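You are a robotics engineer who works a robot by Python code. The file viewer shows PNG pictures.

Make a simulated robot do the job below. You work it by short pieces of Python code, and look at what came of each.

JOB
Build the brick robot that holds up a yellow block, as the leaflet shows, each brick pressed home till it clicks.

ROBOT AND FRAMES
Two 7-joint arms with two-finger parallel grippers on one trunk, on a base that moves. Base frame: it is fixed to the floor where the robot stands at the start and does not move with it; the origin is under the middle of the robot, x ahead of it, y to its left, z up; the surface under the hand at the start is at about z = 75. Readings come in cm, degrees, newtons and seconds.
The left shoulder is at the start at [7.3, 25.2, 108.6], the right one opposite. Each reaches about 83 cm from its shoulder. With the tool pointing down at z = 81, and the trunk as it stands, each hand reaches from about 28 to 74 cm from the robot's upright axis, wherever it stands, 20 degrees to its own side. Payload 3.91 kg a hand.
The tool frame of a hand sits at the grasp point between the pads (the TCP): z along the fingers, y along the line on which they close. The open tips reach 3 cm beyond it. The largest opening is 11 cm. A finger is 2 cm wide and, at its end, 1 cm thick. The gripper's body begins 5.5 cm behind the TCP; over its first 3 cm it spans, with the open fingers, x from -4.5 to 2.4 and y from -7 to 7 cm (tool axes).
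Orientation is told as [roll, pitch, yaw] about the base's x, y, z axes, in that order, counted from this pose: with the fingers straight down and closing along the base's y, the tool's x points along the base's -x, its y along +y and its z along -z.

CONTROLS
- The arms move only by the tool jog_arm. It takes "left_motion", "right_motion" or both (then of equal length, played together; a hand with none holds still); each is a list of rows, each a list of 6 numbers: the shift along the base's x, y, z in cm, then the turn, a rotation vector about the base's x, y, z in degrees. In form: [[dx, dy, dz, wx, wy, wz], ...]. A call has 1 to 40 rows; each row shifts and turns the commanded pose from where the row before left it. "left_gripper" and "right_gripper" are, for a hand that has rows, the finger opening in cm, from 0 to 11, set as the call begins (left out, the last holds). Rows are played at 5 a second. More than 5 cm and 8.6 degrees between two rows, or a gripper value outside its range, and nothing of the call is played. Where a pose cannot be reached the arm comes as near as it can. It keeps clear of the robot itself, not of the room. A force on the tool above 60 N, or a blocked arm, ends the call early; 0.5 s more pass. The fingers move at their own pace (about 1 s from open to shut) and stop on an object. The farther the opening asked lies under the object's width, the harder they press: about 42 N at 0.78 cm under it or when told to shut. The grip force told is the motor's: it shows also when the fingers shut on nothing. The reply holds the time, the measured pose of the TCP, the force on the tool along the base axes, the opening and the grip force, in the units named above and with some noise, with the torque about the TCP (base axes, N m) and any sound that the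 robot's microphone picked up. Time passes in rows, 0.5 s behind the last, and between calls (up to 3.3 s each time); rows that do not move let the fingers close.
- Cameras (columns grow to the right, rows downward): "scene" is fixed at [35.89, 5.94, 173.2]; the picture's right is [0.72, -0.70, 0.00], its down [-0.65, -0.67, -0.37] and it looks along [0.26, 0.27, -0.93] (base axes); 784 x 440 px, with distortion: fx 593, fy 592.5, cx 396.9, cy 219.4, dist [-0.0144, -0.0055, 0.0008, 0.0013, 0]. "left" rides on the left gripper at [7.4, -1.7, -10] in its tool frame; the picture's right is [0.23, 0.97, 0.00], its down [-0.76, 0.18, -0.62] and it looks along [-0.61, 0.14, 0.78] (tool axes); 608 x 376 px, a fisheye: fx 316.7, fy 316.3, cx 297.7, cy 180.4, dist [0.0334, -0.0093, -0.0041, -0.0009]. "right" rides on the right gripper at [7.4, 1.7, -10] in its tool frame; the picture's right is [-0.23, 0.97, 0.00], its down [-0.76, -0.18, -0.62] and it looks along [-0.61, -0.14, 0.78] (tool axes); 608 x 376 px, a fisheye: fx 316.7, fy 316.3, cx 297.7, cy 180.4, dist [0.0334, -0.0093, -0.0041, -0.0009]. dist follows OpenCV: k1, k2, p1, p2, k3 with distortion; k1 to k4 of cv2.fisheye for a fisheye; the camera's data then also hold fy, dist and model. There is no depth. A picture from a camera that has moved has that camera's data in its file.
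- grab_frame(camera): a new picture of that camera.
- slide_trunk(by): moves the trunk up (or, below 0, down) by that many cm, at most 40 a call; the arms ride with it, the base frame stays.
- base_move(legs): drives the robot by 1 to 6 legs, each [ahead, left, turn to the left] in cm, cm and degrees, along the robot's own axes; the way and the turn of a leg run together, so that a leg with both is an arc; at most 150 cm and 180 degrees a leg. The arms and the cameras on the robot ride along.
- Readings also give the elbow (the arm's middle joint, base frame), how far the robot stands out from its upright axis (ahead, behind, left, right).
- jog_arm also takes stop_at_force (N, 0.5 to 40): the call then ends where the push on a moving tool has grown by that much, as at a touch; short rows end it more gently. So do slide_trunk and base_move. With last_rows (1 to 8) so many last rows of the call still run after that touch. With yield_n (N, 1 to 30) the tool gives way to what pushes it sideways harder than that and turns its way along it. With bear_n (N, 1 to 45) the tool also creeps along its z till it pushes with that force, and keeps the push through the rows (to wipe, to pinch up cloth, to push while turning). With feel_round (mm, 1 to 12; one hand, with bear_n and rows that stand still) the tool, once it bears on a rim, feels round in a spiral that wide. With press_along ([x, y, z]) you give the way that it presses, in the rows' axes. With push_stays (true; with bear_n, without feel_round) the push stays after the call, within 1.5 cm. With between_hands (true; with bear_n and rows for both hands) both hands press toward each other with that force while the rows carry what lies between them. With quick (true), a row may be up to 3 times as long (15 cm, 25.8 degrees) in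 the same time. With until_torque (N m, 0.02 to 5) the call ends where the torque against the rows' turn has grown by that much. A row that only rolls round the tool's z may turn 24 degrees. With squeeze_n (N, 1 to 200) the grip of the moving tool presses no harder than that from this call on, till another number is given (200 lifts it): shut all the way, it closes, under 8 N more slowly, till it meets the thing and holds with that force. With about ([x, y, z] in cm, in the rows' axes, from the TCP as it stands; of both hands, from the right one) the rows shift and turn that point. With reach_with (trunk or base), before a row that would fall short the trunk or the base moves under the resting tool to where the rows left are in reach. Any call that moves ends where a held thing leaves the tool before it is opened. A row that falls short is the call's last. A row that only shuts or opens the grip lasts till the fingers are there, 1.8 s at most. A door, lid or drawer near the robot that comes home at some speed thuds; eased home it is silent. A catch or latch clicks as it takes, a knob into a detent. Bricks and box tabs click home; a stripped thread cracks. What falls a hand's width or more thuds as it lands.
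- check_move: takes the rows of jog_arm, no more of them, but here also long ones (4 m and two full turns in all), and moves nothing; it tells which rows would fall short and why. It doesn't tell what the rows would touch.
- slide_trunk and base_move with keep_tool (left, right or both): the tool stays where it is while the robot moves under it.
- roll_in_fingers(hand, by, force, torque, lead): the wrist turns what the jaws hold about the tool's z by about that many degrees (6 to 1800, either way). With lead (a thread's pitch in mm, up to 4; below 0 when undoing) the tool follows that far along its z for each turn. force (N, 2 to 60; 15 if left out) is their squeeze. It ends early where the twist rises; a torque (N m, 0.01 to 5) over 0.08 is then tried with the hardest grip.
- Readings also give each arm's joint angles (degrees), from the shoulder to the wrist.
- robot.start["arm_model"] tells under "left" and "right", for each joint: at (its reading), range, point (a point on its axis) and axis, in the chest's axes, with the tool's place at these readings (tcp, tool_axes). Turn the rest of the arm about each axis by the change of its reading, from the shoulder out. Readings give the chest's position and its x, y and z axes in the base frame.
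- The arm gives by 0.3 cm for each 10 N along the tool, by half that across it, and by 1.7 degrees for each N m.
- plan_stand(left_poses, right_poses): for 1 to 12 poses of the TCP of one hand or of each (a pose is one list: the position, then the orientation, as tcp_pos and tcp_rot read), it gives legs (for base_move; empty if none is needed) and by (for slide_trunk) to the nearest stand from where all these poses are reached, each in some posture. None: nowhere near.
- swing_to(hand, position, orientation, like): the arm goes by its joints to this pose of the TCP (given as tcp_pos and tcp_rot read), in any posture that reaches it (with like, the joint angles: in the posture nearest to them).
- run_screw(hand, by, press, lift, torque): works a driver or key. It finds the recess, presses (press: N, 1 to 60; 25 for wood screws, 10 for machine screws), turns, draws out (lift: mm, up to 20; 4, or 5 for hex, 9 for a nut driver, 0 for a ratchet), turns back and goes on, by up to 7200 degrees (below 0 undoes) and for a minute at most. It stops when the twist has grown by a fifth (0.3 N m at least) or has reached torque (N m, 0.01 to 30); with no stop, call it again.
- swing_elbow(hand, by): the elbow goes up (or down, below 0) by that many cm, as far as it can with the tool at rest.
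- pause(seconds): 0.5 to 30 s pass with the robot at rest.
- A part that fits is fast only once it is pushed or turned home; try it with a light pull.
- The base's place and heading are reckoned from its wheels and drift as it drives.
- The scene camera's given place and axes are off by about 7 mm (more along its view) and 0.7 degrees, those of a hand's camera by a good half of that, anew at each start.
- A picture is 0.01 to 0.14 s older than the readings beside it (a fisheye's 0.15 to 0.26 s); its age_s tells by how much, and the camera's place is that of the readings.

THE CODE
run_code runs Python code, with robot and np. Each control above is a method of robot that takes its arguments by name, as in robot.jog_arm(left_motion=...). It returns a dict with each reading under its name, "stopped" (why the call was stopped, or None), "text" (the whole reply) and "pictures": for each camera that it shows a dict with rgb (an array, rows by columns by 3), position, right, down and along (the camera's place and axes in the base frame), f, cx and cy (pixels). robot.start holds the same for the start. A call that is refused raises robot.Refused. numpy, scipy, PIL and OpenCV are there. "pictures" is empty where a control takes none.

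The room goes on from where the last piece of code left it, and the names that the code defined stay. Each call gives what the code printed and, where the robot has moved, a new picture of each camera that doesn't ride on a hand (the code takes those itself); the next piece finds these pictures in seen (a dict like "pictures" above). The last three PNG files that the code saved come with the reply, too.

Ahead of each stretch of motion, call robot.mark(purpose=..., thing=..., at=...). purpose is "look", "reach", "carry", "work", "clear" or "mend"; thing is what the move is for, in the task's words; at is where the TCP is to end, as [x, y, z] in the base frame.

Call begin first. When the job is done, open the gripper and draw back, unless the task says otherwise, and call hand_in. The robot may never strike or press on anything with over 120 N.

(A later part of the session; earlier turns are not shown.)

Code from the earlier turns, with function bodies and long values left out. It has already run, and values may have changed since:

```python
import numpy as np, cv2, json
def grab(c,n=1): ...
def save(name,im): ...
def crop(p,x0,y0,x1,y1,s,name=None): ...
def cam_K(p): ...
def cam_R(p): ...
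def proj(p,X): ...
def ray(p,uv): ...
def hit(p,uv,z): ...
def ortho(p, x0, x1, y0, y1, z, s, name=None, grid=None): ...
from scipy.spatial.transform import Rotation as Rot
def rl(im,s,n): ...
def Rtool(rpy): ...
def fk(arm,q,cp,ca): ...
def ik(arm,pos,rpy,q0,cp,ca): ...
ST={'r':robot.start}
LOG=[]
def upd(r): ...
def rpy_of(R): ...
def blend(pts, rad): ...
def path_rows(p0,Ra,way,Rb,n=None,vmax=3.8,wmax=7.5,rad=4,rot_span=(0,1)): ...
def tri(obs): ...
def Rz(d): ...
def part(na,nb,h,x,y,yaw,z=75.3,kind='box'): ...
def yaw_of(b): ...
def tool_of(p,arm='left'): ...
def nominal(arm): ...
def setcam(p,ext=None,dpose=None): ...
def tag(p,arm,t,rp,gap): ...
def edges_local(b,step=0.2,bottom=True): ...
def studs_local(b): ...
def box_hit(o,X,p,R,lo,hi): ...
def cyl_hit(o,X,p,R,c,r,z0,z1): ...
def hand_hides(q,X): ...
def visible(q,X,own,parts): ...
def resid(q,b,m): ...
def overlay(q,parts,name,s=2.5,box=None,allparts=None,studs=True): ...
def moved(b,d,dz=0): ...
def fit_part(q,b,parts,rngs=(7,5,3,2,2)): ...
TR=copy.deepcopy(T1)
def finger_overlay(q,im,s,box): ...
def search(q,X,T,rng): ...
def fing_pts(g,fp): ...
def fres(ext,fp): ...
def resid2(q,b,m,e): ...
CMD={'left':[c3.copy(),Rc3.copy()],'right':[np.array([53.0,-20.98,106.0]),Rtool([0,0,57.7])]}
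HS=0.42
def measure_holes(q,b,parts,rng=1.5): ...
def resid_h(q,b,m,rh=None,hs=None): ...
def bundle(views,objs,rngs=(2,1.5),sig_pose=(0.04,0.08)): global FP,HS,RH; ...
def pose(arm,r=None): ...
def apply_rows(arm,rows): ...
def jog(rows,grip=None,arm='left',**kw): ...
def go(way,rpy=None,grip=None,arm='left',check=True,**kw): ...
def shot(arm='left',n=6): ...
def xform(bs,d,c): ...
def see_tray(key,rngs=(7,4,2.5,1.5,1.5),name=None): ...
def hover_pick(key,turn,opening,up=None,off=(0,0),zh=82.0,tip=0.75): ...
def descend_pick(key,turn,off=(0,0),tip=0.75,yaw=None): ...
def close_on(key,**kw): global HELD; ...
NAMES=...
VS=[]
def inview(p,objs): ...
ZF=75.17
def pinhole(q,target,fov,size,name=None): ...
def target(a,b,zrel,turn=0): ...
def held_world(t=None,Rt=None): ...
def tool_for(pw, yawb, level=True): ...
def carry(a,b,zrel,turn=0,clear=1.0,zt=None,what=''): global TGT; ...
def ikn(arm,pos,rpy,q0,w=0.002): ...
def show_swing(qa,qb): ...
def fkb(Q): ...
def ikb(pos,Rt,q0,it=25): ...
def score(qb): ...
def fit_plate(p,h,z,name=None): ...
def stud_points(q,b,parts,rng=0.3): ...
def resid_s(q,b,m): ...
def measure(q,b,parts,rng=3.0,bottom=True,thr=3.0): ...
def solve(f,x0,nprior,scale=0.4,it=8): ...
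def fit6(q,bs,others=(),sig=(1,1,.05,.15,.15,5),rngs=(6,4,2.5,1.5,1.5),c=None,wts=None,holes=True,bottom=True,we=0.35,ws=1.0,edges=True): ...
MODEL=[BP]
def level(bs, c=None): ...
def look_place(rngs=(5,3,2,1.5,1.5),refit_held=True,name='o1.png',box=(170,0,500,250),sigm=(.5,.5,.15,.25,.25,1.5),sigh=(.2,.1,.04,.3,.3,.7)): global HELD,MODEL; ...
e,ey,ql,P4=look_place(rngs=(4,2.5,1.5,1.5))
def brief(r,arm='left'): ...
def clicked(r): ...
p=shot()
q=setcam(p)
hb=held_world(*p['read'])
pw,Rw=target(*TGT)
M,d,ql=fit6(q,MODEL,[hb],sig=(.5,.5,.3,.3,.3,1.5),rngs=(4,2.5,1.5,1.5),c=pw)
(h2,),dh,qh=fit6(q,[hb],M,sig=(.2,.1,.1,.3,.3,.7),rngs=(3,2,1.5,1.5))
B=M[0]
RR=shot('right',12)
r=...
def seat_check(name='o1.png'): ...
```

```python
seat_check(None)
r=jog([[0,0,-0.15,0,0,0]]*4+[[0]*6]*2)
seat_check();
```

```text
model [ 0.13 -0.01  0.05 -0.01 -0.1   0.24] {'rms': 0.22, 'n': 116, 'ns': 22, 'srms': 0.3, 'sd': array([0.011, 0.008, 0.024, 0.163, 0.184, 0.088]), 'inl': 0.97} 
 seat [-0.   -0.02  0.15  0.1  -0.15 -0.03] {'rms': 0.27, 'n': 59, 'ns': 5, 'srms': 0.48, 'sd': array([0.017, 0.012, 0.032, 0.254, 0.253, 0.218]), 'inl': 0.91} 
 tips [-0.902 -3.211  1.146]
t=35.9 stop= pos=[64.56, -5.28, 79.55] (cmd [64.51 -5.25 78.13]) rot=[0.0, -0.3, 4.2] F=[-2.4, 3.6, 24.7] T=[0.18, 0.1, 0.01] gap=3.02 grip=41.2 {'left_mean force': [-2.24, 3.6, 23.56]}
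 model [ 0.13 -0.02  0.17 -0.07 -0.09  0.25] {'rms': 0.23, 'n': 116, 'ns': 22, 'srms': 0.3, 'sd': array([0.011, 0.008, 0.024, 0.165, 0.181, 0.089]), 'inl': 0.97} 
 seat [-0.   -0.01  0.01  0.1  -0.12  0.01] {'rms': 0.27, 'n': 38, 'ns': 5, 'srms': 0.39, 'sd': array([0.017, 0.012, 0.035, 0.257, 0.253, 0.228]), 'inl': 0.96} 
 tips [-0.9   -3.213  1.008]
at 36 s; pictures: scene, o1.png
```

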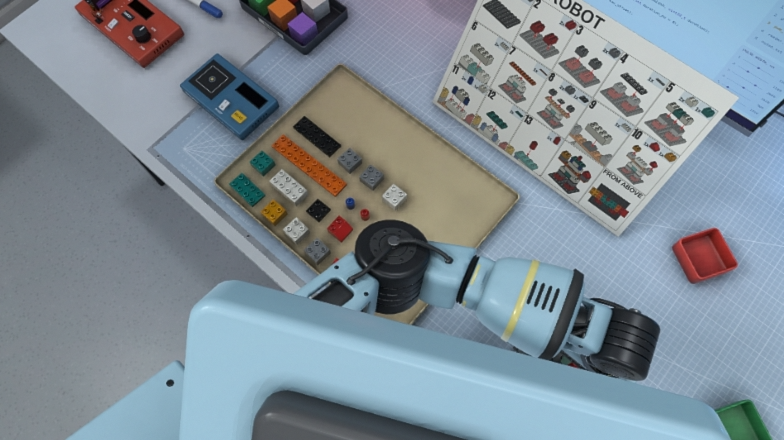

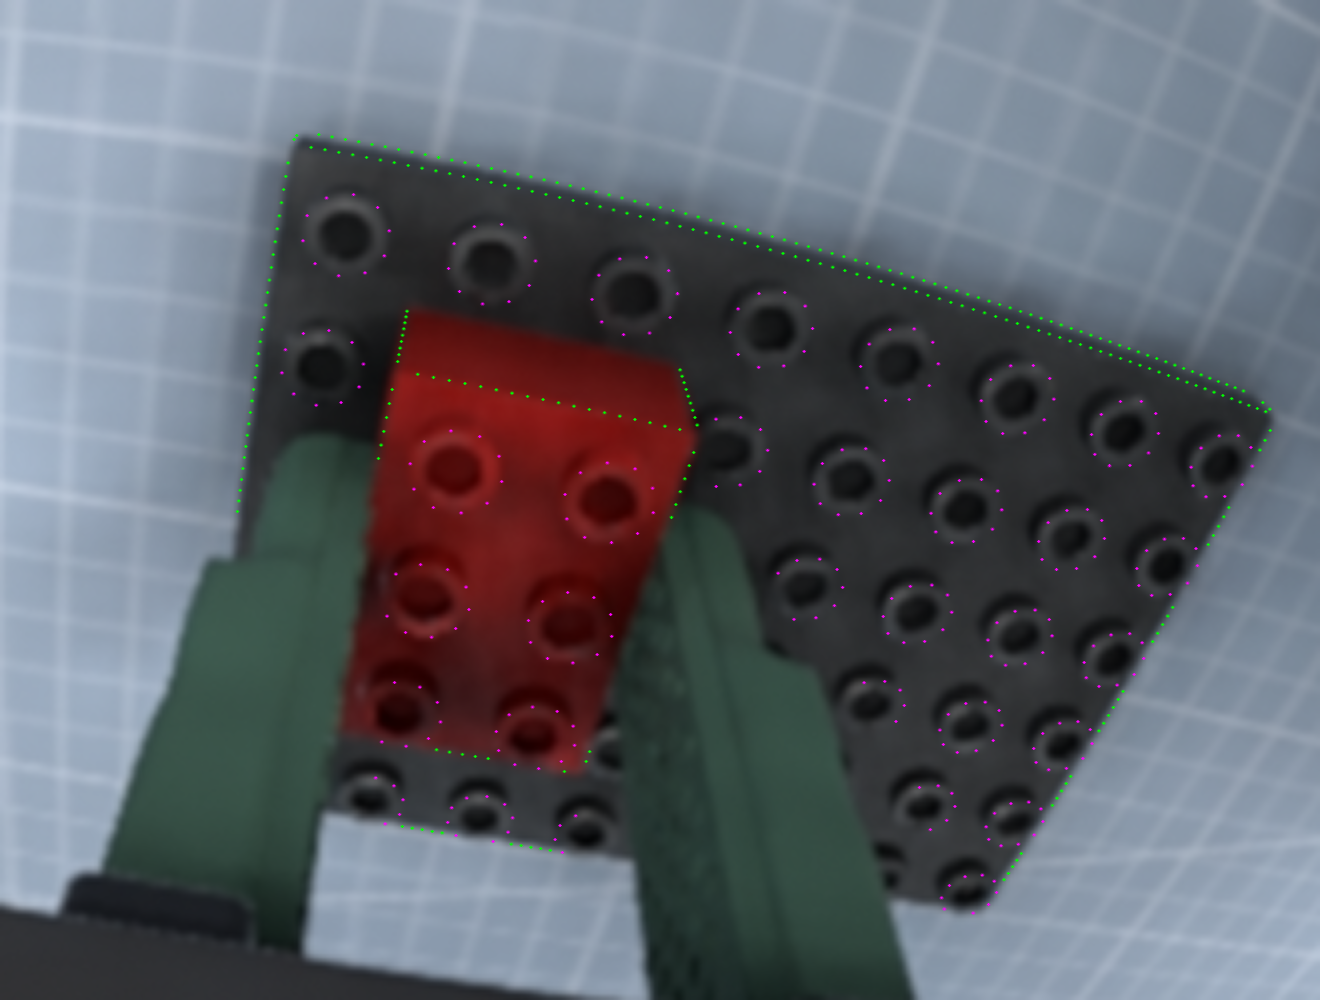

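```python
def go(way,rpy=None,grip=None,arm='left',check=True,still=2,**kw):
    p,R=pose(arm)
    pk={k:kw.pop(k) for k in ('vmax','wmax','rad','rot_span','n') if k in kw}
    Rb=R if rpy is None else (Rtool(rpy) if np.ndim(rpy)==1 else rpy)
    rows=np.vstack([path_rows(p,R,way,Rb,**pk),np.zeros((still,6))])
    if check:
        t=robot.check_move(**{arm+'_motion':rows.tolist()})['text']
        if 'every row is in reach' not in t: print('CHECK:',t); raise RuntimeError('not in reach')
    return jog(rows,grip,arm,**kw)
def commit():
    global HELD
    pw,Rw=target(*TGT); b=dict(HELD); b['p']=pw; b['R']=Rw; b['grp']='m'; b['loc']=TGT; MODEL.append(b); HELD=None
def release(opening):
    p,_=pose('left'); robot.mark(purpose='clear',thing=NAMES[HELD['key']],at=(p+[0,0,5]).round(1).tolist())
    commit(); return jog([[0]*6],grip=opening)
def model_top(): return max(b['p'][2]+b['h']+HS for b in MODEL)
def hover_pick(key,turn,opening,off=(0,0),zh=82.0,tip=0.9,yaw=None):
    b=TR[key]; c=b['p']+b['R']@[off[0],off[1],0]; p,_=pose('left'); up=max(model_top()+3.2+3.5,85.5)
    robot.mark(purpose='reach',thing=NAMES[key],at=[round(c[0],1),round(c[1],1),round(ZF+3+tip,1)])
    way=[[p[0],p[1],up]]
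    if up>88: way.append([p[0]+(c[0]-p[0])*(14-p[1])/(c[1]-p[1]),14,up])
    way+=[[c[0],c[1],zh+3.5],[c[0],c[1],zh]]
    return go(way,[0,0,yaw_of(b)+turn if yaw is None else yaw],grip=opening,rad=2.5,rot_span=(.2,.9))
def see_tray(key,rngs=(7,4,2.5,1.5,1.5),name=None,sz=0.05):
    p=shot(); q=setcam(p); oth=[TR[j] for j in TR if j!=key]
    (b,),d,ql=fit6(q,[TR[key]],oth,sig=(1,1,sz,.05,.05,5 if TR[key]['kind']!='round' else .05),rngs=rngs)
    print(' see',key,b['p'].round(2),round(yaw_of(b),1),'d',d.round(2),ql)
    if name: overlay(q,[b],name,3,(120,0,500,260),allparts=[b]+oth)
    return p,b,d,ql
MODEL=level(seat_check(None))
jog([[0,0,0.65,0,0,0]]*2)
release(5.5)
hover_pick('redA',0,5.5,off=(0.25,0.12))
p,b,d,ql=see_tray('redA',name='o1.png')
q=setcam(p)
for k in ('wh_f1','gr_f','gr_d','slope','blue1'):
    (b2,),d,ql=fit6(q,[TR[k]],[TR[j] for j in TR if j!=k],sig=(1,1,.05,.05,.05,5),rngs=(5,3,1.5,1.5)); print(k,b2['p'].round(2),round(yaw_of(b2),1),d.round(2),ql)
```

```text
model [ 0.13 -0.02  0.17 -0.07 -0.09  0.25] {'rms': 0.23, 'n': 116, 'ns': 22, 'srms': 0.3, 'sd': array([0.011, 0.008, 0.024, 0.165, 0.181, 0.089]), 'inl': 0.97} 
 seat [-0.   -0.01  0.    0.1  -0.11 -0.  ] {'rms': 0.3, 'n': 39, 'ns': 5, 'srms': 0.4, 'sd': array([0.017, 0.012, 0.035, 0.257, 0.254, 0.224]), 'inl': 0.94} 
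 tips [-0.9   -3.213  1.007]
t=36.7 stop= pos=[64.67, -5.3, 79.53] (cmd [64.51 -5.25 79.43]) rot=[0.1, 0.0, 4.2] F=[0.6, 0.5, 0.2] T=[0.0, 0.01, 0.0] gap=3.02 grip=42.4 
t=37.3 stop= pos=[64.66, -5.29, 79.57] (cmd [64.51 -5.25 79.43]) rot=[0.0, 0.0, 4.2] F=[0.8, -0.7, 0.4] T=[0.0, -0.01, 0.0] gap=5.56 grip=0.0 {'left_mean force': [0.22, 0.13, -0.05]}
t=41.0 stop= pos=[49.6, 32.35, 82.11] (cmd [49.46 32.49 82.  ]) rot=[0.3, -0.1, 16.8] F=[-0.2, -0.6, -0.2] T=[0.0, 0.0, -0.01] gap=5.56 grip=0.1 {'left_mean force': [-0.03, -0.05, -0.37]}
 see redA [49.13 32.37 75.12] 16.3 d [-0.12  0.06 -0.05 -0.    0.   -0.65] {'rms': 0.3, 'n': 96, 'ns': 6, 'srms': 0.54, 'sd': array([0.019, 0.013, 0.038, 0.05 , 0.05 , 0.398]), 'inl': 0.94}
wh_f1 [48.73 26.72 75.17] 7.4 [-0.05  0.08 -0.    0.    0.   -0.3 ] {'rms': 0.47, 'n': 69, 'ns': 4, 'srms': 0.52, 'sd': array([0.02 , 0.012, 0.042, 0.05 , 0.05 , 0.445]), 'inl': 0.81}
gr_f [48.55 38.4  75.16] 0.9 [-0.08 -0.01 -0.01 -0.   -0.    0.83] {'rms': 0.15, 'n': 44, 'ns': 2, 'srms': 0.2, 'sd': array([0.024, 0.043, 0.049, 0.05 , 0.05 , 1.038]), 'inl': 1.0}
gr_d [54.35 26.13 75.18] -33.6 [-0.04  0.13  0.01 -0.    0.    0.15] {'rms': 0.23, 'n': 65, 'ns': 3, 'srms': 0.3, 'sd': array([0.038, 0.015, 0.046, 0.05 , 0.05 , 0.481]), 'inl': 0.97}
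slope [54.12 38.56 75.17] 6.0 [-0.12 -0.03 -0.   -0.   -0.    0.5 ] {'rms': 0.29, 'n': 26, 'ns': 0, 'srms': 0, 'sd': array([0.057, 0.035, 0.05 , 0.05 , 0.05 , 1.417]), 'inl': 0.88}
blue1 [58.98 33.44 75.17] -101.9 [0. 0. 0. 0. 0. 0.] {'rms': 9, 'n': 0, 'ns': 0, 'sd': array([1., 1., 1., 1., 1., 1.]), 'inl': 0}
at 41 s; pictures: scene, o1.png
```

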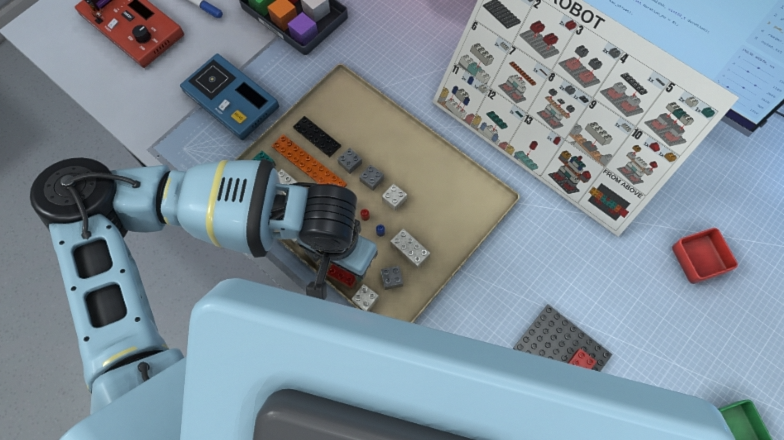

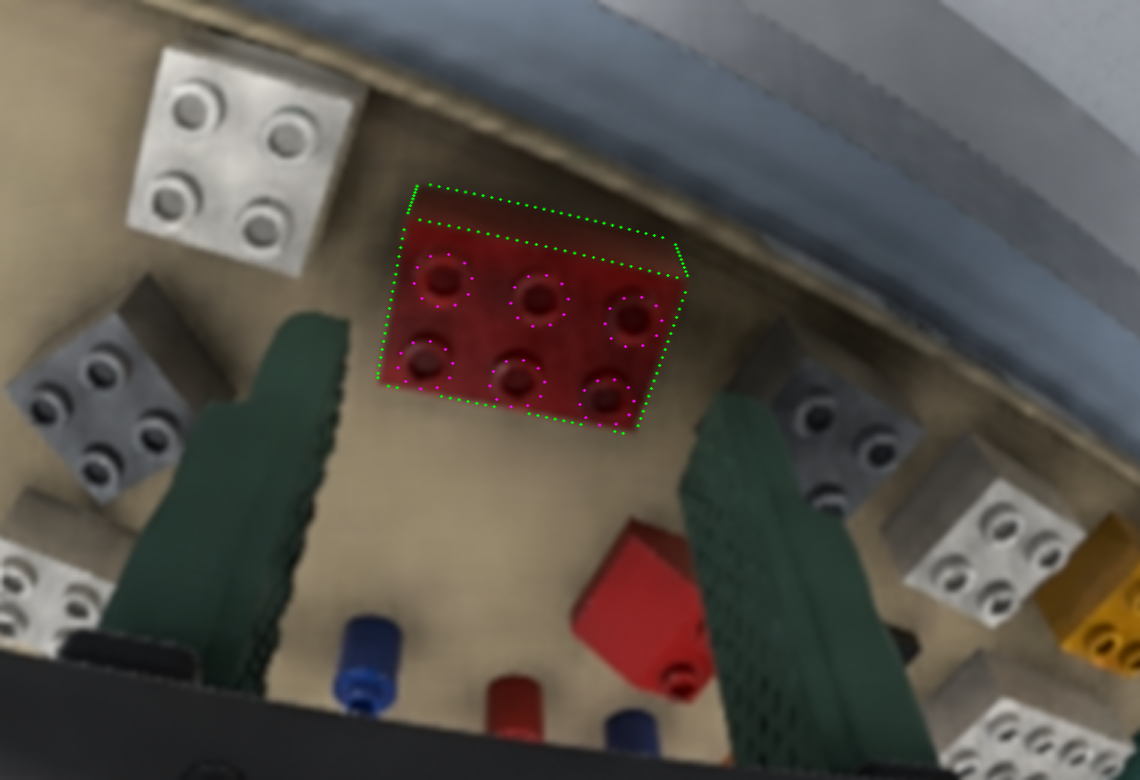

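```python
def okfit(ql,d,lim): return ql['inl']>=0.6 and ql['n']+4*ql['ns']>=24 and np.hypot(*d[:2])<=lim
def descend_pick(key,turn,off=(0,0),tip=0.9,yaw=None,lim=0.5):
    p,b,d,ql=see_tray(key,name='o1.png'); VS.append(p)
    if not okfit(ql,d,lim): raise RuntimeError('check the brick')
    TR[key]=b; c=b['p']+b['R']@[off[0],off[1],0]; z=CMD['left'][0][2]
    r=go([[c[0],c[1],z-0.7],[c[0],c[1],b['p'][2]+3+tip]],[0,0,yaw_of(b)+turn if yaw is None else yaw],vmax=1.0,rad=.5,rot_span=(0,.4),stop_at_force=5,still=1)
    if r['stopped']: raise RuntimeError('touched')
    p,b,d,ql=see_tray(key,rngs=(4,2.5,1.5,1.5),name='o1.png',sz=0.1)
    if not okfit(ql,d,0.35): raise RuntimeError('check the brick')
    TR[key]=b
def close_on(key,**kw):
    global HELD
    r=jog([[0]*6],grip=0,**kw); p=shot(); q=setcam(p); t,Rt=pose('left'); b=dict(TR[key])
    pt=Rt.T@(b['p']-t); pt[1]=0; b['p']=t+Rt@pt
    dy=(rpy_of(Rt)[2]-yaw_of(b)+45)%90-45; b['R']=Rz(dy)@b['R']
    (b,),d,ql=fit6(q,[b],[],sig=(.3,.15,.08,.3,.3,1 if b['kind']!='round' else .05),rngs=(4,2.5,1.5,1.5))
    HELD=dict(b); HELD['p']=Rt.T@(b['p']-t); HELD['R']=Rt.T@b['R']; HELD['key']=key
    print(' held',HELD['p'].round(3),'d',d.round(2),ql); overlay(q,[b],'o2.png',3,(180,0,420,240)); TR.pop(key)
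    if r['left_finger_gap']<1.2: raise RuntimeError('empty grip')
descend_pick('redA',0,off=(0.25,0.12))
close_on('redA')
```

```text
see redA [49.13 32.37 75.12] 16.3 d [-0.12  0.06 -0.05 -0.    0.   -0.66] {'rms': 0.3, 'n': 96, 'ns': 6, 'srms': 0.54, 'sd': array([0.019, 0.013, 0.038, 0.05 , 0.05 , 0.399]), 'inl': 0.94}
t=42.8 stop= pos=[49.46, 32.44, 79.18] (cmd [49.34 32.55 79.02]) rot=[0.2, -0.1, 16.3] F=[0.4, 0.0, 0.1] T=[0.01, -0.01, -0.02] gap=5.56 grip=0.1 
 see redA [49.23 32.36 74.98] 16.7 d [ 0.1  -0.   -0.14 -0.    0.    0.48] {'rms': 0.33, 'n': 92, 'ns': 6, 'srms': 0.46, 'sd': array([0.024, 0.012, 0.042, 0.05 , 0.05 , 0.345]), 'inl': 0.88}
t=43.8 stop= pos=[49.46, 32.44, 79.18] (cmd [49.34 32.55 79.02]) rot=[0.2, -0.1, 16.3] F=[0.3, -1.0, -0.6] T=[0.03, -0.02, 0.02] gap=4.62 grip=41.9 {'left_mean force': [-0.43, 0.09, -0.12]}
 held [0.151 0.014 4.016] d [ 0.    0.01  0.02 -0.01  0.02  0.  ] {'rms': 0.24, 'n': 69, 'ns': 6, 'srms': 0.66, 'sd': array([0.028, 0.02 , 0.046, 0.282, 0.276, 0.422]), 'inl': 0.93}
at 44 s; pictures: scene, o1.png, o2.png
```

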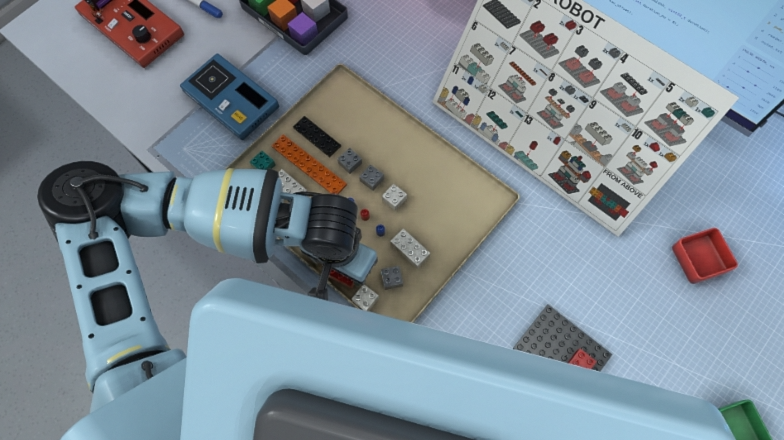

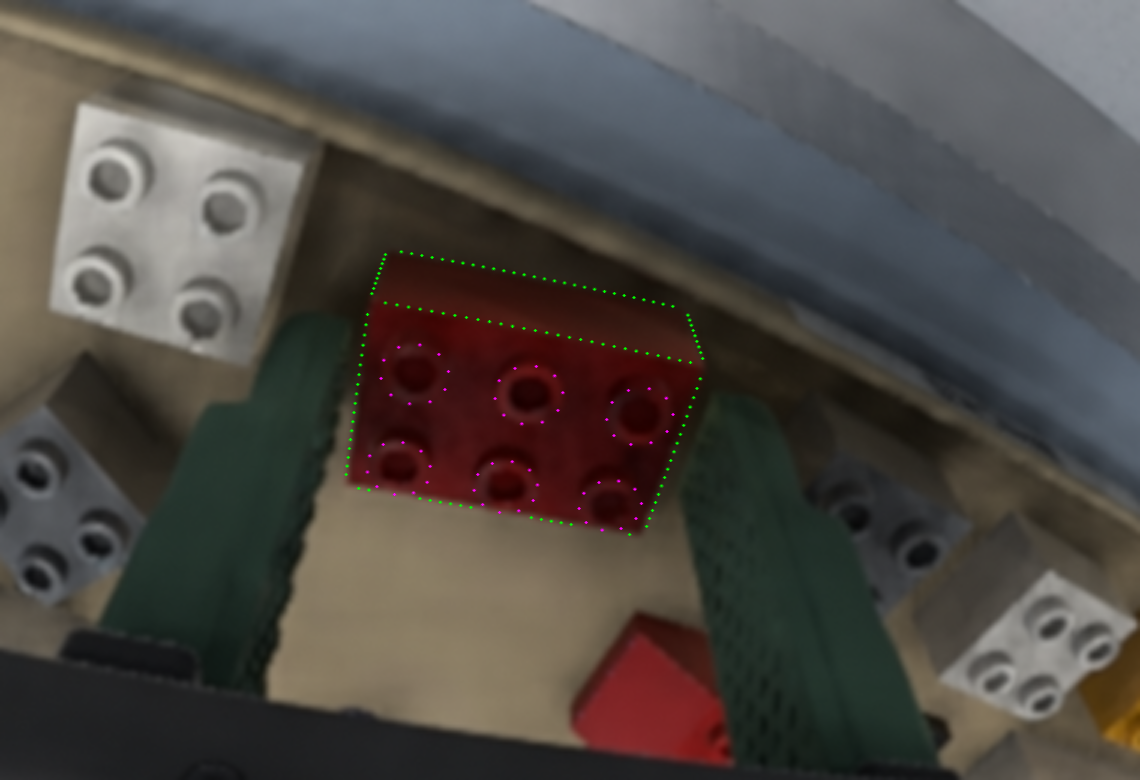

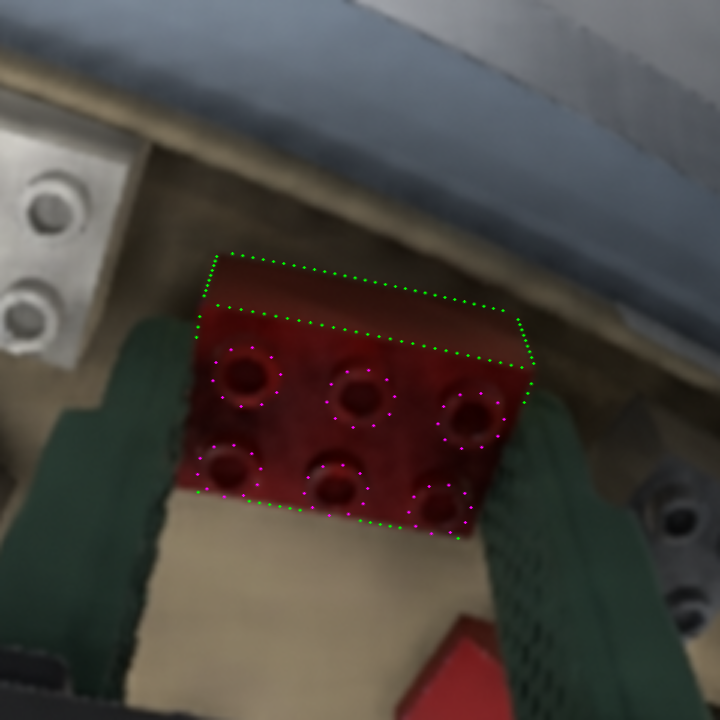

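```python
CMD['left'][0]+=[0.12,-0.1,0.12]
def carry(a,b,zrel,turn=0,clear=0.35,zt=None,what='',side=(0,0)):
    global TGT
    TGT=(a,b,zrel,turn); pw,Rw=target(*TGT); t,yaw=tool_for(pw,yaw_of(dict(R=Rw))); p,_=pose('left')
    robot.mark(purpose='carry',thing=NAMES[HELD['key']]+what,at=t.round(1).tolist())
    h=t+[0,0,HS+clear]+MODEL[0]['R']@[side[0],side[1],0]; zt=zt or max(h[2]+3,model_top()+HELD['p'][2]+2.2); z0=p[2]+5.5
    way=[[p[0],p[1],z0]]
    if zt>z0+2.5: way.append([p[0]+(h[0]-p[0])*(17-p[1])/(h[1]-p[1]),17,zt])
    way+=[[h[0],h[1],zt],h]
    return go(way,[0,0,yaw],rad=2.5,rot_span=(.12,.8),vmax=3.6)
carry(-0.8,3.2,0,-90,what=', left foot',clear=0.45)
e,ey,ql,P=look_place(rngs=(7,5,3,2,1.5,1.5),sigm=(.5,.5,.25,.25,.25,1.5))
```

```text
t=48.9 stop= pos=[64.25, 0.92, 80.48] (cmd [64.21  0.97 80.44]) rot=[0.1, -0.2, -86.1] F=[-0.9, -0.3, -0.4] T=[-0.01, -0.03, -0.01] gap=4.62 grip=42.0 {'left_mean force': [0.14, -0.1, 0.1]}
 model d [ 0.05 -0.2  -0.09  0.08  0.01  0.13] {'rms': 0.2, 'n': 123, 'ns': 11, 'srms': 0.38, 'sd': array([0.009, 0.015, 0.024, 0.185, 0.217, 0.139]), 'inl': 0.97}
 held [ 0.161 -0.021  3.972] d [-0.04  0.01  0.04  0.02 -0.03  0.24] {'rms': 0.38, 'n': 68, 'ns': 6, 'srms': 0.35, 'sd': array([0.013, 0.021, 0.029, 0.268, 0.276, 0.304]), 'inl': 0.86}
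 to go [ 0.086 -0.204 -1.02 ] yaw -0.11 | plate [65.3  -2.21 74.81] 4.28
at 49 s; pictures: scene, o1.png
```

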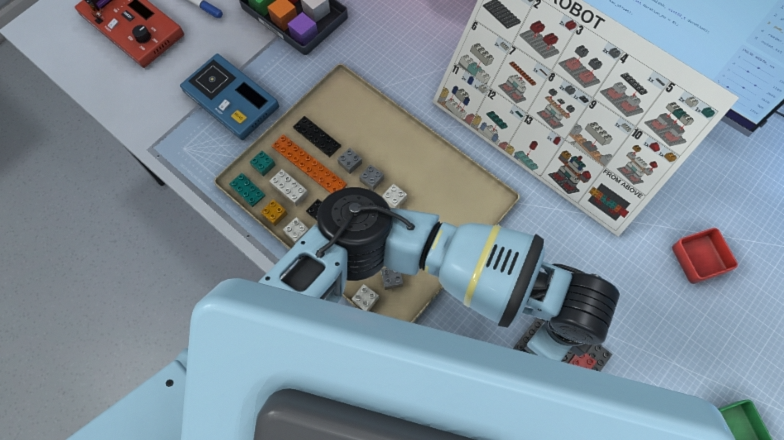

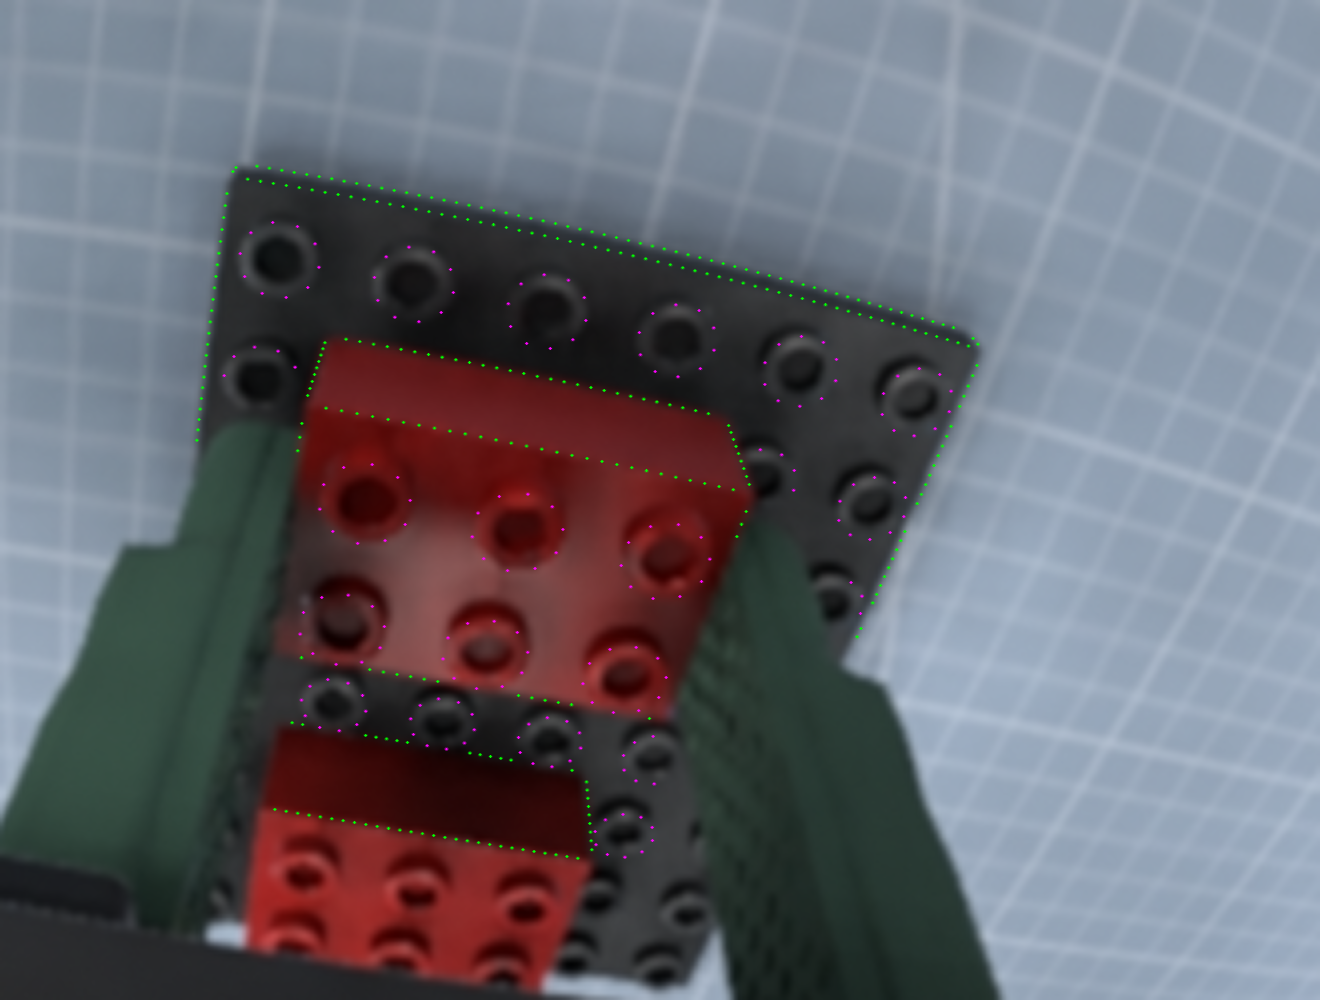

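```python
def near(e,ey,above=0.12):
    t,Rt=pose('left'); hb=held_world(); R2=Rz(ey)@Rt; t2=hb['p']+e+[0,0,HS+above]-R2@HELD['p']
    return go([t2],R2,vmax=0.5,check=False)
def press(e,ey,F,step=0.2,extra=6):
    t,Rt=pose('left'); hb=held_world(); R2=Rz(ey)@Rt; t2=hb['p']+e-R2@HELD['p']; dd=t2-t
    robot.mark(purpose='work',thing='press the '+NAMES[HELD['key']]+' home',at=t2.round(1).tolist())
    n=int(np.ceil((-dd[2]+(F+extra)/19.5)/step))
    rows=[[dd[0],dd[1],0,0,0,ey]]+[[0,0,-step,0,0,0]]*n
    r=jog(rows,stop_at_force=F)
    return r
def seat_check(name='o2.png'):
    p=shot(); p['tcp'],p['Rt']=p['read']; q=setcam(p); pw,Rw=target(*TGT); hb=dict(HELD); hb['p']=pw; hb['R']=Rw
    M,d,ql=fit6(q,MODEL,[hb],sig=(.5,.5,.3,.3,.3,1.5),rngs=(5,3,1.5,1.5),c=pw)
    (hb,)=xform([hb],d,pw)
    (h2,),dh,qh=fit6(q,[hb],M,sig=(.02,.02,.3,.3,.3,.3),rngs=(5,3,1.5,1.5)); B=M[0]
    print(' model',d.round(2),ql,'\n seat',dh.round(2),qh)
    if name: overlay(q,M+[hb],name,3,(170,0,500,250))
    return M
near(e,ey)
e,ey,ql,P=look_place(rngs=(4,2.5,1.5,1.5))
if np.hypot(*e[:2])<0.2:
    r=press(e,ey,20); seat_check()
```

```text
t=49.8 stop= pos=[64.35, 0.86, 79.95] (cmd [64.3   0.77 79.98]) rot=[0.1, -0.2, -86.1] F=[0.1, -0.5, -0.6] T=[0.0, 0.01, 0.0] gap=4.62 grip=41.4 {'left_mean force': [0.07, -0.3, -0.22]}
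 model d [-0.01 -0.09 -0.04 -0.04  0.03 -0.25] {'rms': 0.18, 'n': 100, 'ns': 9, 'srms': 0.4, 'sd': array([0.009, 0.014, 0.029, 0.215, 0.224, 0.146]), 'inl': 0.97}
 held [ 0.177 -0.022  3.947] d [-0.    0.02  0.03  0.05 -0.    0.07] {'rms': 0.31, 'n': 67, 'ns': 6, 'srms': 0.3, 'sd': array([0.013, 0.021, 0.028, 0.271, 0.274, 0.318]), 'inl': 0.92}
 to go [-0.004 -0.11  -0.62 ] yaw -0.32 | plate [65.28 -2.3  74.77] 4.03
t=52.0 stop=stopped in row 8 (left hand): the force on the tool changed by as much as was asked; the commanded pose now li pos=[64.16, 0.67, 79.73] (cmd [64.16  0.67 79.73]) rot=[0.1, 0.2, -86.4] F=[0.0, -0.2, 0.3] T=[0.05, -0.02, 0.03] gap=4.62 grip=41.9 
 model [-0.1   0.03  0.05 -0.1  -0.01 -0.55] {'rms': 0.2, 'n': 99, 'ns': 10, 'srms': 0.38, 'sd': array([0.009, 0.014, 0.026, 0.232, 0.256, 0.148]), 'inl': 0.97} 
 seat [-0.02 -0.    0.34  0.06 -0.15  0.13] {'rms': 0.3, 'n': 65, 'ns': 6, 'srms': 0.27, 'sd': array([0.011, 0.016, 0.028, 0.258, 0.245, 0.226]), 'inl': 0.95}
at 52 s; pictures: scene, o1.png, o2.png
```

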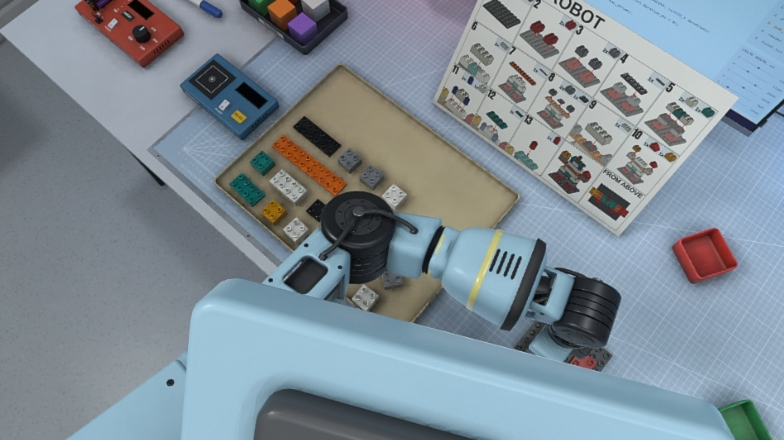

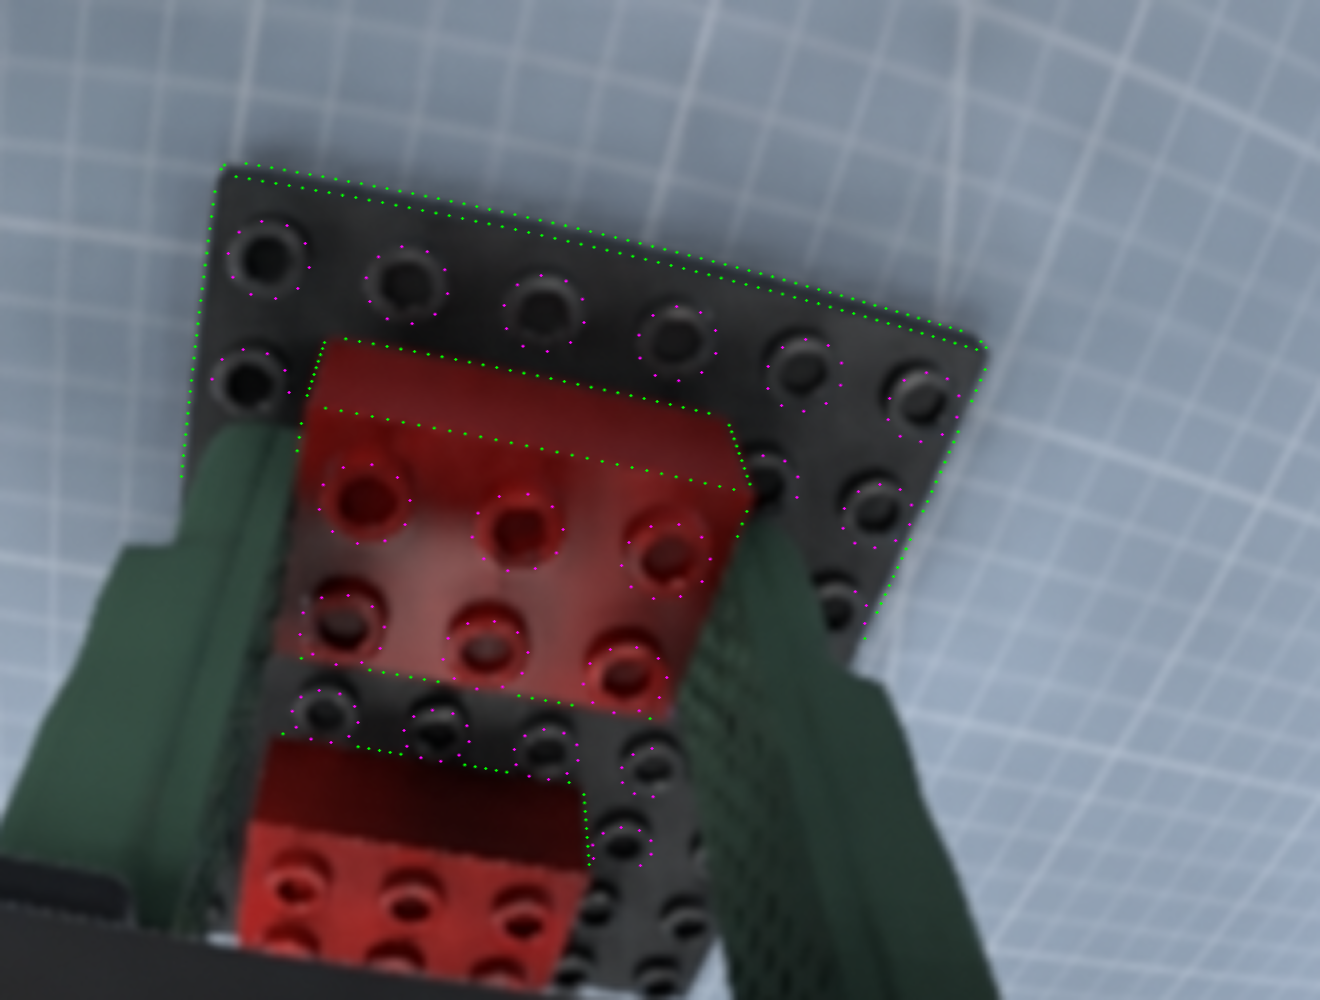

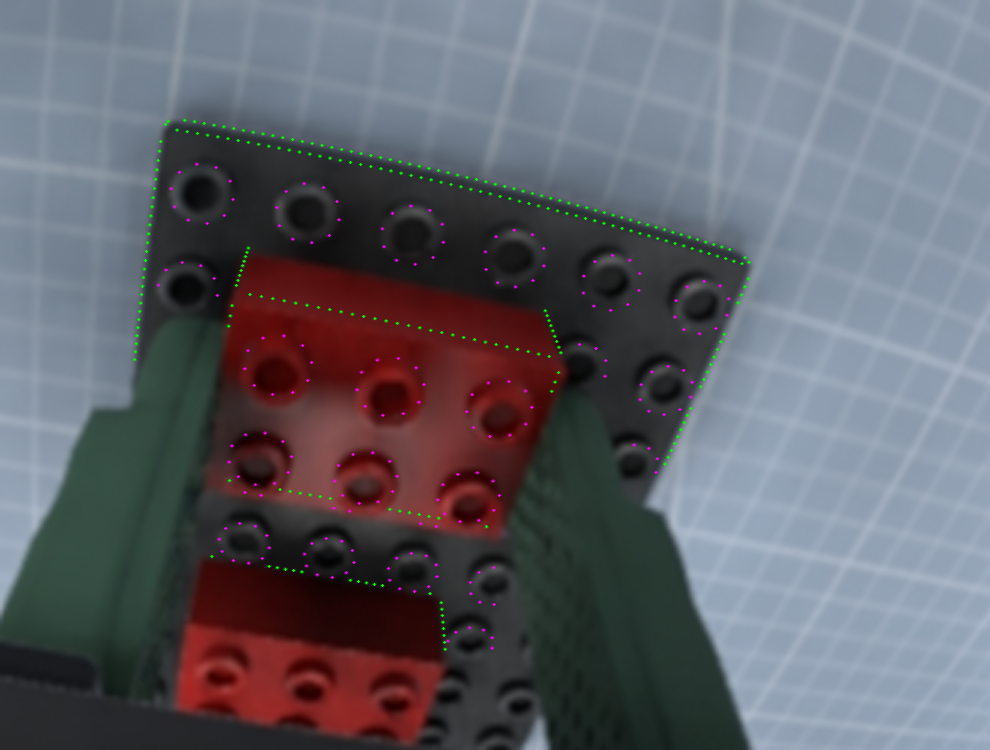

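```python
r=jog([[0,0,-0.3,0,0,0]]*4+[[0]*6]*2)
if not clicked(r): r=jog([[0,0,-0.2,0,0,0]]*2+[[0]*6]*2)
seat_check();
```

```text
t=53.2 stop= pos=[64.24, 0.74, 79.42] (cmd [64.16  0.67 78.53]) rot=[0.2, 0.2, -86.4] F=[-1.7, 3.0, 16.5] T=[0.08, 0.04, 0.0] gap=4.62 grip=42.1 {'left_mean force': [-1.75, 3.03, 17.0], 'heard': 'click'}
 model [-0.02  0.1   0.04 -0.15 -0.03 -0.51] {'rms': 0.22, 'n': 97, 'ns': 9, 'srms': 0.4, 'sd': array([0.009, 0.015, 0.027, 0.225, 0.253, 0.154]), 'inl': 0.95} 
 seat [-0.01  0.01  0.04 -0.01 -0.16  0.05] {'rms': 0.33, 'n': 45, 'ns': 6, 'srms': 0.34, 'sd': array([0.011, 0.016, 0.029, 0.266, 0.251, 0.237]), 'inl': 0.89}
at 53 s; pictures: scene, o2.png
```

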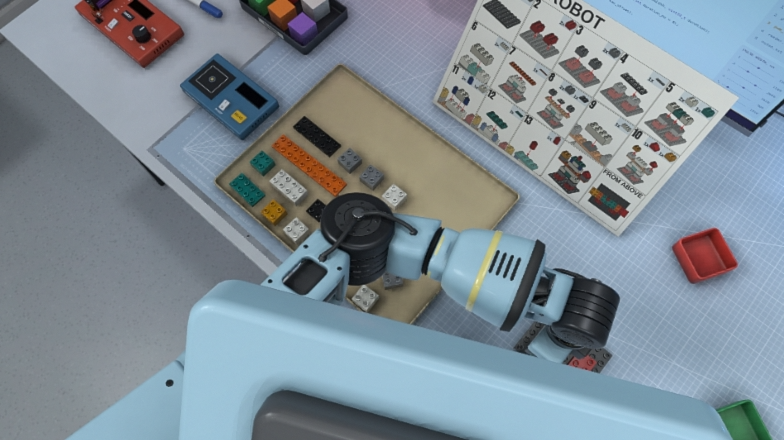

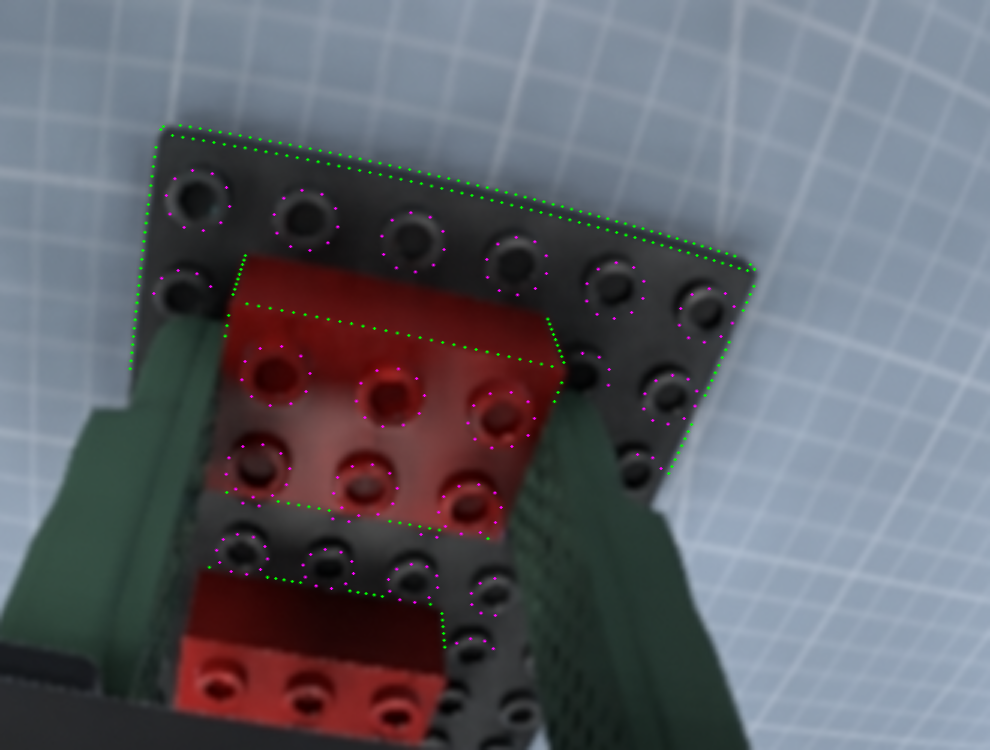

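```python
def unload():
    r=ST['r']; dz=np.clip(r['left_ft_force'][2]/19.5,0,2.2)
    if dz>0.15: n=max(2,int(np.ceil(dz/0.6))); jog([[0,0,dz/n,0,0,0]]*n)
def resync():
    # nudge the tracked command toward the readings taken in free air
    r=ST['r']; CMD['left'][0]+=0.3*(np.array(r['left_tcp_pos'])-CMD['left'][0])
unload(); release(5.3)
hover_pick('gr_d',-90,4.2); resync()
descend_pick('gr_d',-90)
close_on('gr_d')
```

```text
t=53.9 stop= pos=[64.26, 0.84, 79.38] (cmd [64.16  0.67 79.38]) rot=[0.2, 0.2, -86.4] F=[0.4, 0.0, 0.3] T=[-0.01, -0.06, -0.02] gap=4.62 grip=42.3 
t=54.5 stop= pos=[64.15, 0.83, 79.49] (cmd [64.16  0.67 79.38]) rot=[0.1, 0.2, -86.2] F=[0.6, 0.6, -0.4] T=[-0.01, 0.02, 0.01] gap=5.34 grip=0.1 {'left_mean force': [-0.14, -0.39, 0.3]}
t=57.4 stop= pos=[54.42, 26.0, 82.27] (cmd [54.39 26.   82.  ]) rot=[0.1, 0.2, -123.9] F=[0.1, 0.7, 5.8] T=[-0.02, 0.03, 0.03] gap=4.68 grip=24.8 {'left_mean force': [0.79, 1.18, 4.76]}
 see gr_d [54.28 26.38 75.17] -30.9 d [-0.1   0.37  0.    0.    0.    2.86] {'rms': 0.38, 'n': 25, 'ns': 1, 'srms': 2.15, 'sd': array([0.036, 0.034, 0.049, 0.05 , 0.05 , 1.168]), 'inl': 0.81}
t=58.5 stop=stopped in row 3 (left hand): the force on the tool changed by as much as was asked; the commanded pose now li pos=[54.25, 26.13, 82.22] (cmd [54.25 26.13 82.22]) rot=[0.2, 0.0, -123.0] F=[0.6, -1.0, 1.3] T=[0.0, 0.04, 0.01] gap=4.68 grip=24.8 
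Traceback (most recent call last):
  File "code46", line 10, in <module>
    descend_pick('gr_d',-90)
    ~~~~~~~~~~~~^^^^^^^^^^^^
  File "code42", line 8, in descend_pick
    if r['stopped']: raise RuntimeError('touched')
                     ^^^^^^^^^^^^^^^^^^^^^^^^^^^^^
RuntimeError: touched
at 58 s; pictures: scene, o1.png
```

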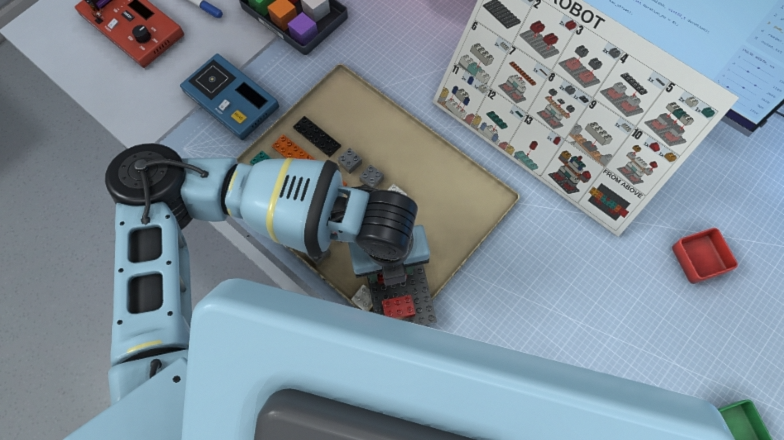

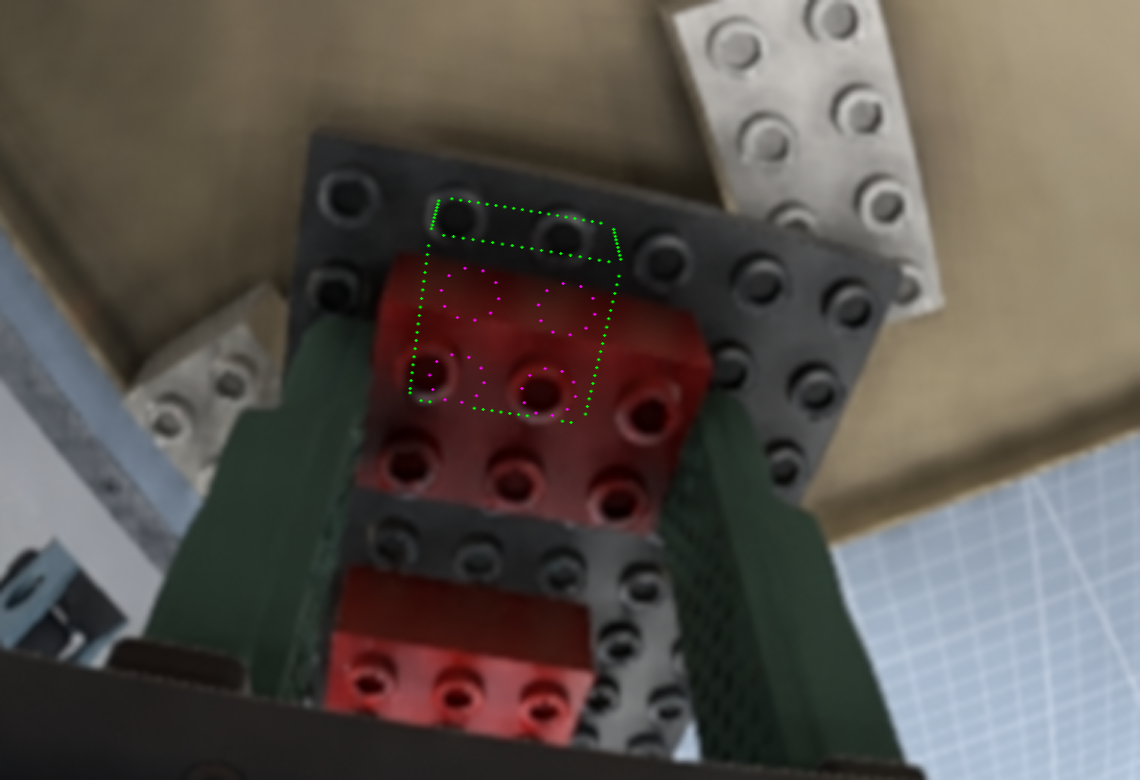

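```python
p=shot(); q=setcam(p); t,Rt=pose('left')
t_old=np.array([64.2,0.8,79.45]); R_old=Rtool([0.1,0.2,-86.4]); Rm=Rt@R_old.T
G=[dict(b,p=t+Rm@(b['p']-t_old),R=Rm@b['R']) for b in MODEL]
G2,d,ql=fit6(q,G,[],sig=(.5,.5,.5,2,2,2),rngs=(9,7,5,3,1.5,1.5),c=G[2]['p']); print(d.round(2),ql)
overlay(q,G2,'o1.png',3,(120,0,500,260))
print('plate in tool',(Rt.T@(G2[0]['p']-t)).round(2),Rot.from_matrix(G2[0]['R']).as_euler('xyz',degrees=True).round(1),G2[0]['p'].round(2))
```

```text
[ 0.02  0.16 -0.01 -0.16  0.1  -0.63] {'rms': 0.33, 'n': 161, 'ns': 16, 'srms': 0.36, 'sd': array([0.008, 0.015, 0.024, 0.249, 0.209, 0.133]), 'inl': 0.93}
plate in tool [-3.04  0.78  4.66] [ -0.4   0.1 -31.1] [53.36 23.12 77.56]
at 58 s; pictures: o1.png
```

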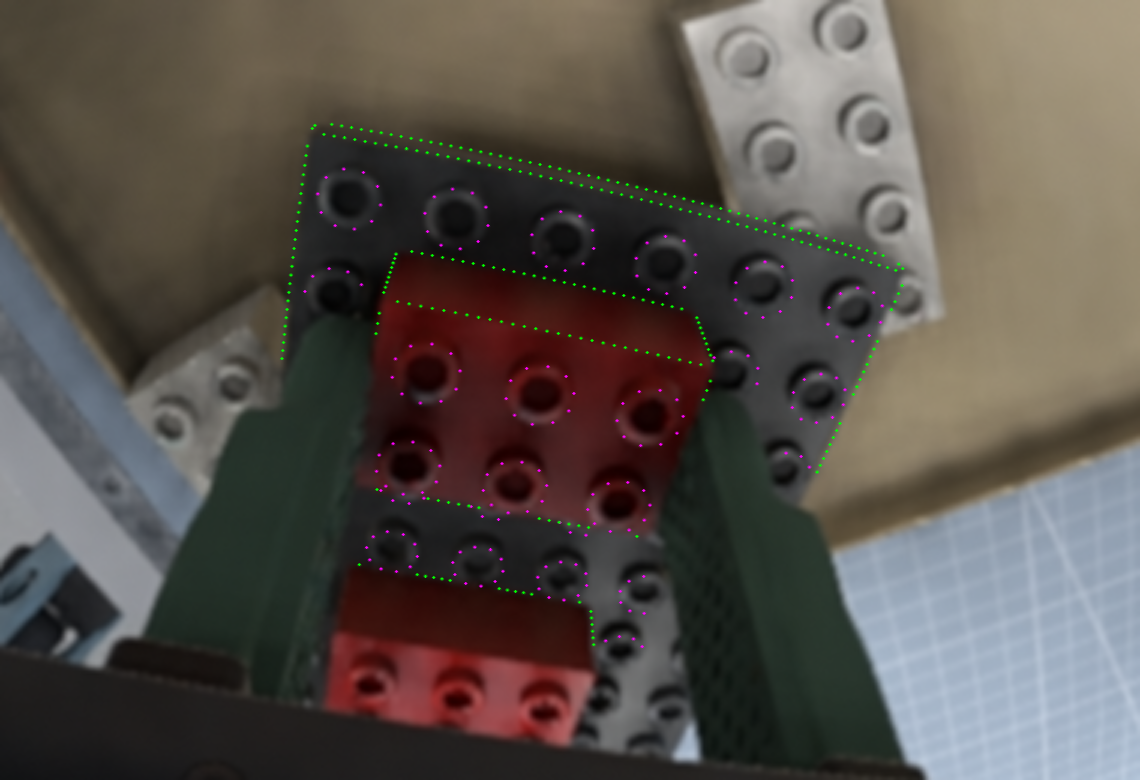

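```python
robot.mark(purpose='mend',thing='base plate, back to its place',at=[64.2,0.8,79.45])
p,_=pose('left')
r=go([[p[0],p[1],86],[64.2,0.8,85],[64.2,0.8,82.8]],[0,0,-86],rad=2.5,rot_span=(.15,.85),vmax=3.0,still=1)
S=grab('scene',4); crop(S,270,160,460,330,5,'s.png')
p=shot(); crop(p,0,0,608,376,2,'l1.png')
RR=shot('right',6); crop(RR,230,80,430,240,5,'r1.png');
```

```text
t=61.8 stop= pos=[64.45, 1.08, 82.79] (cmd [64.2  0.8 82.8]) rot=[-0.1, 0.0, -87.5] F=[-0.3, -0.4, -0.6] T=[0.01, 0.02, 0.02] gap=4.68 grip=24.5
at 62 s; pictures: scene, s.png, l1.png, r1.png
```

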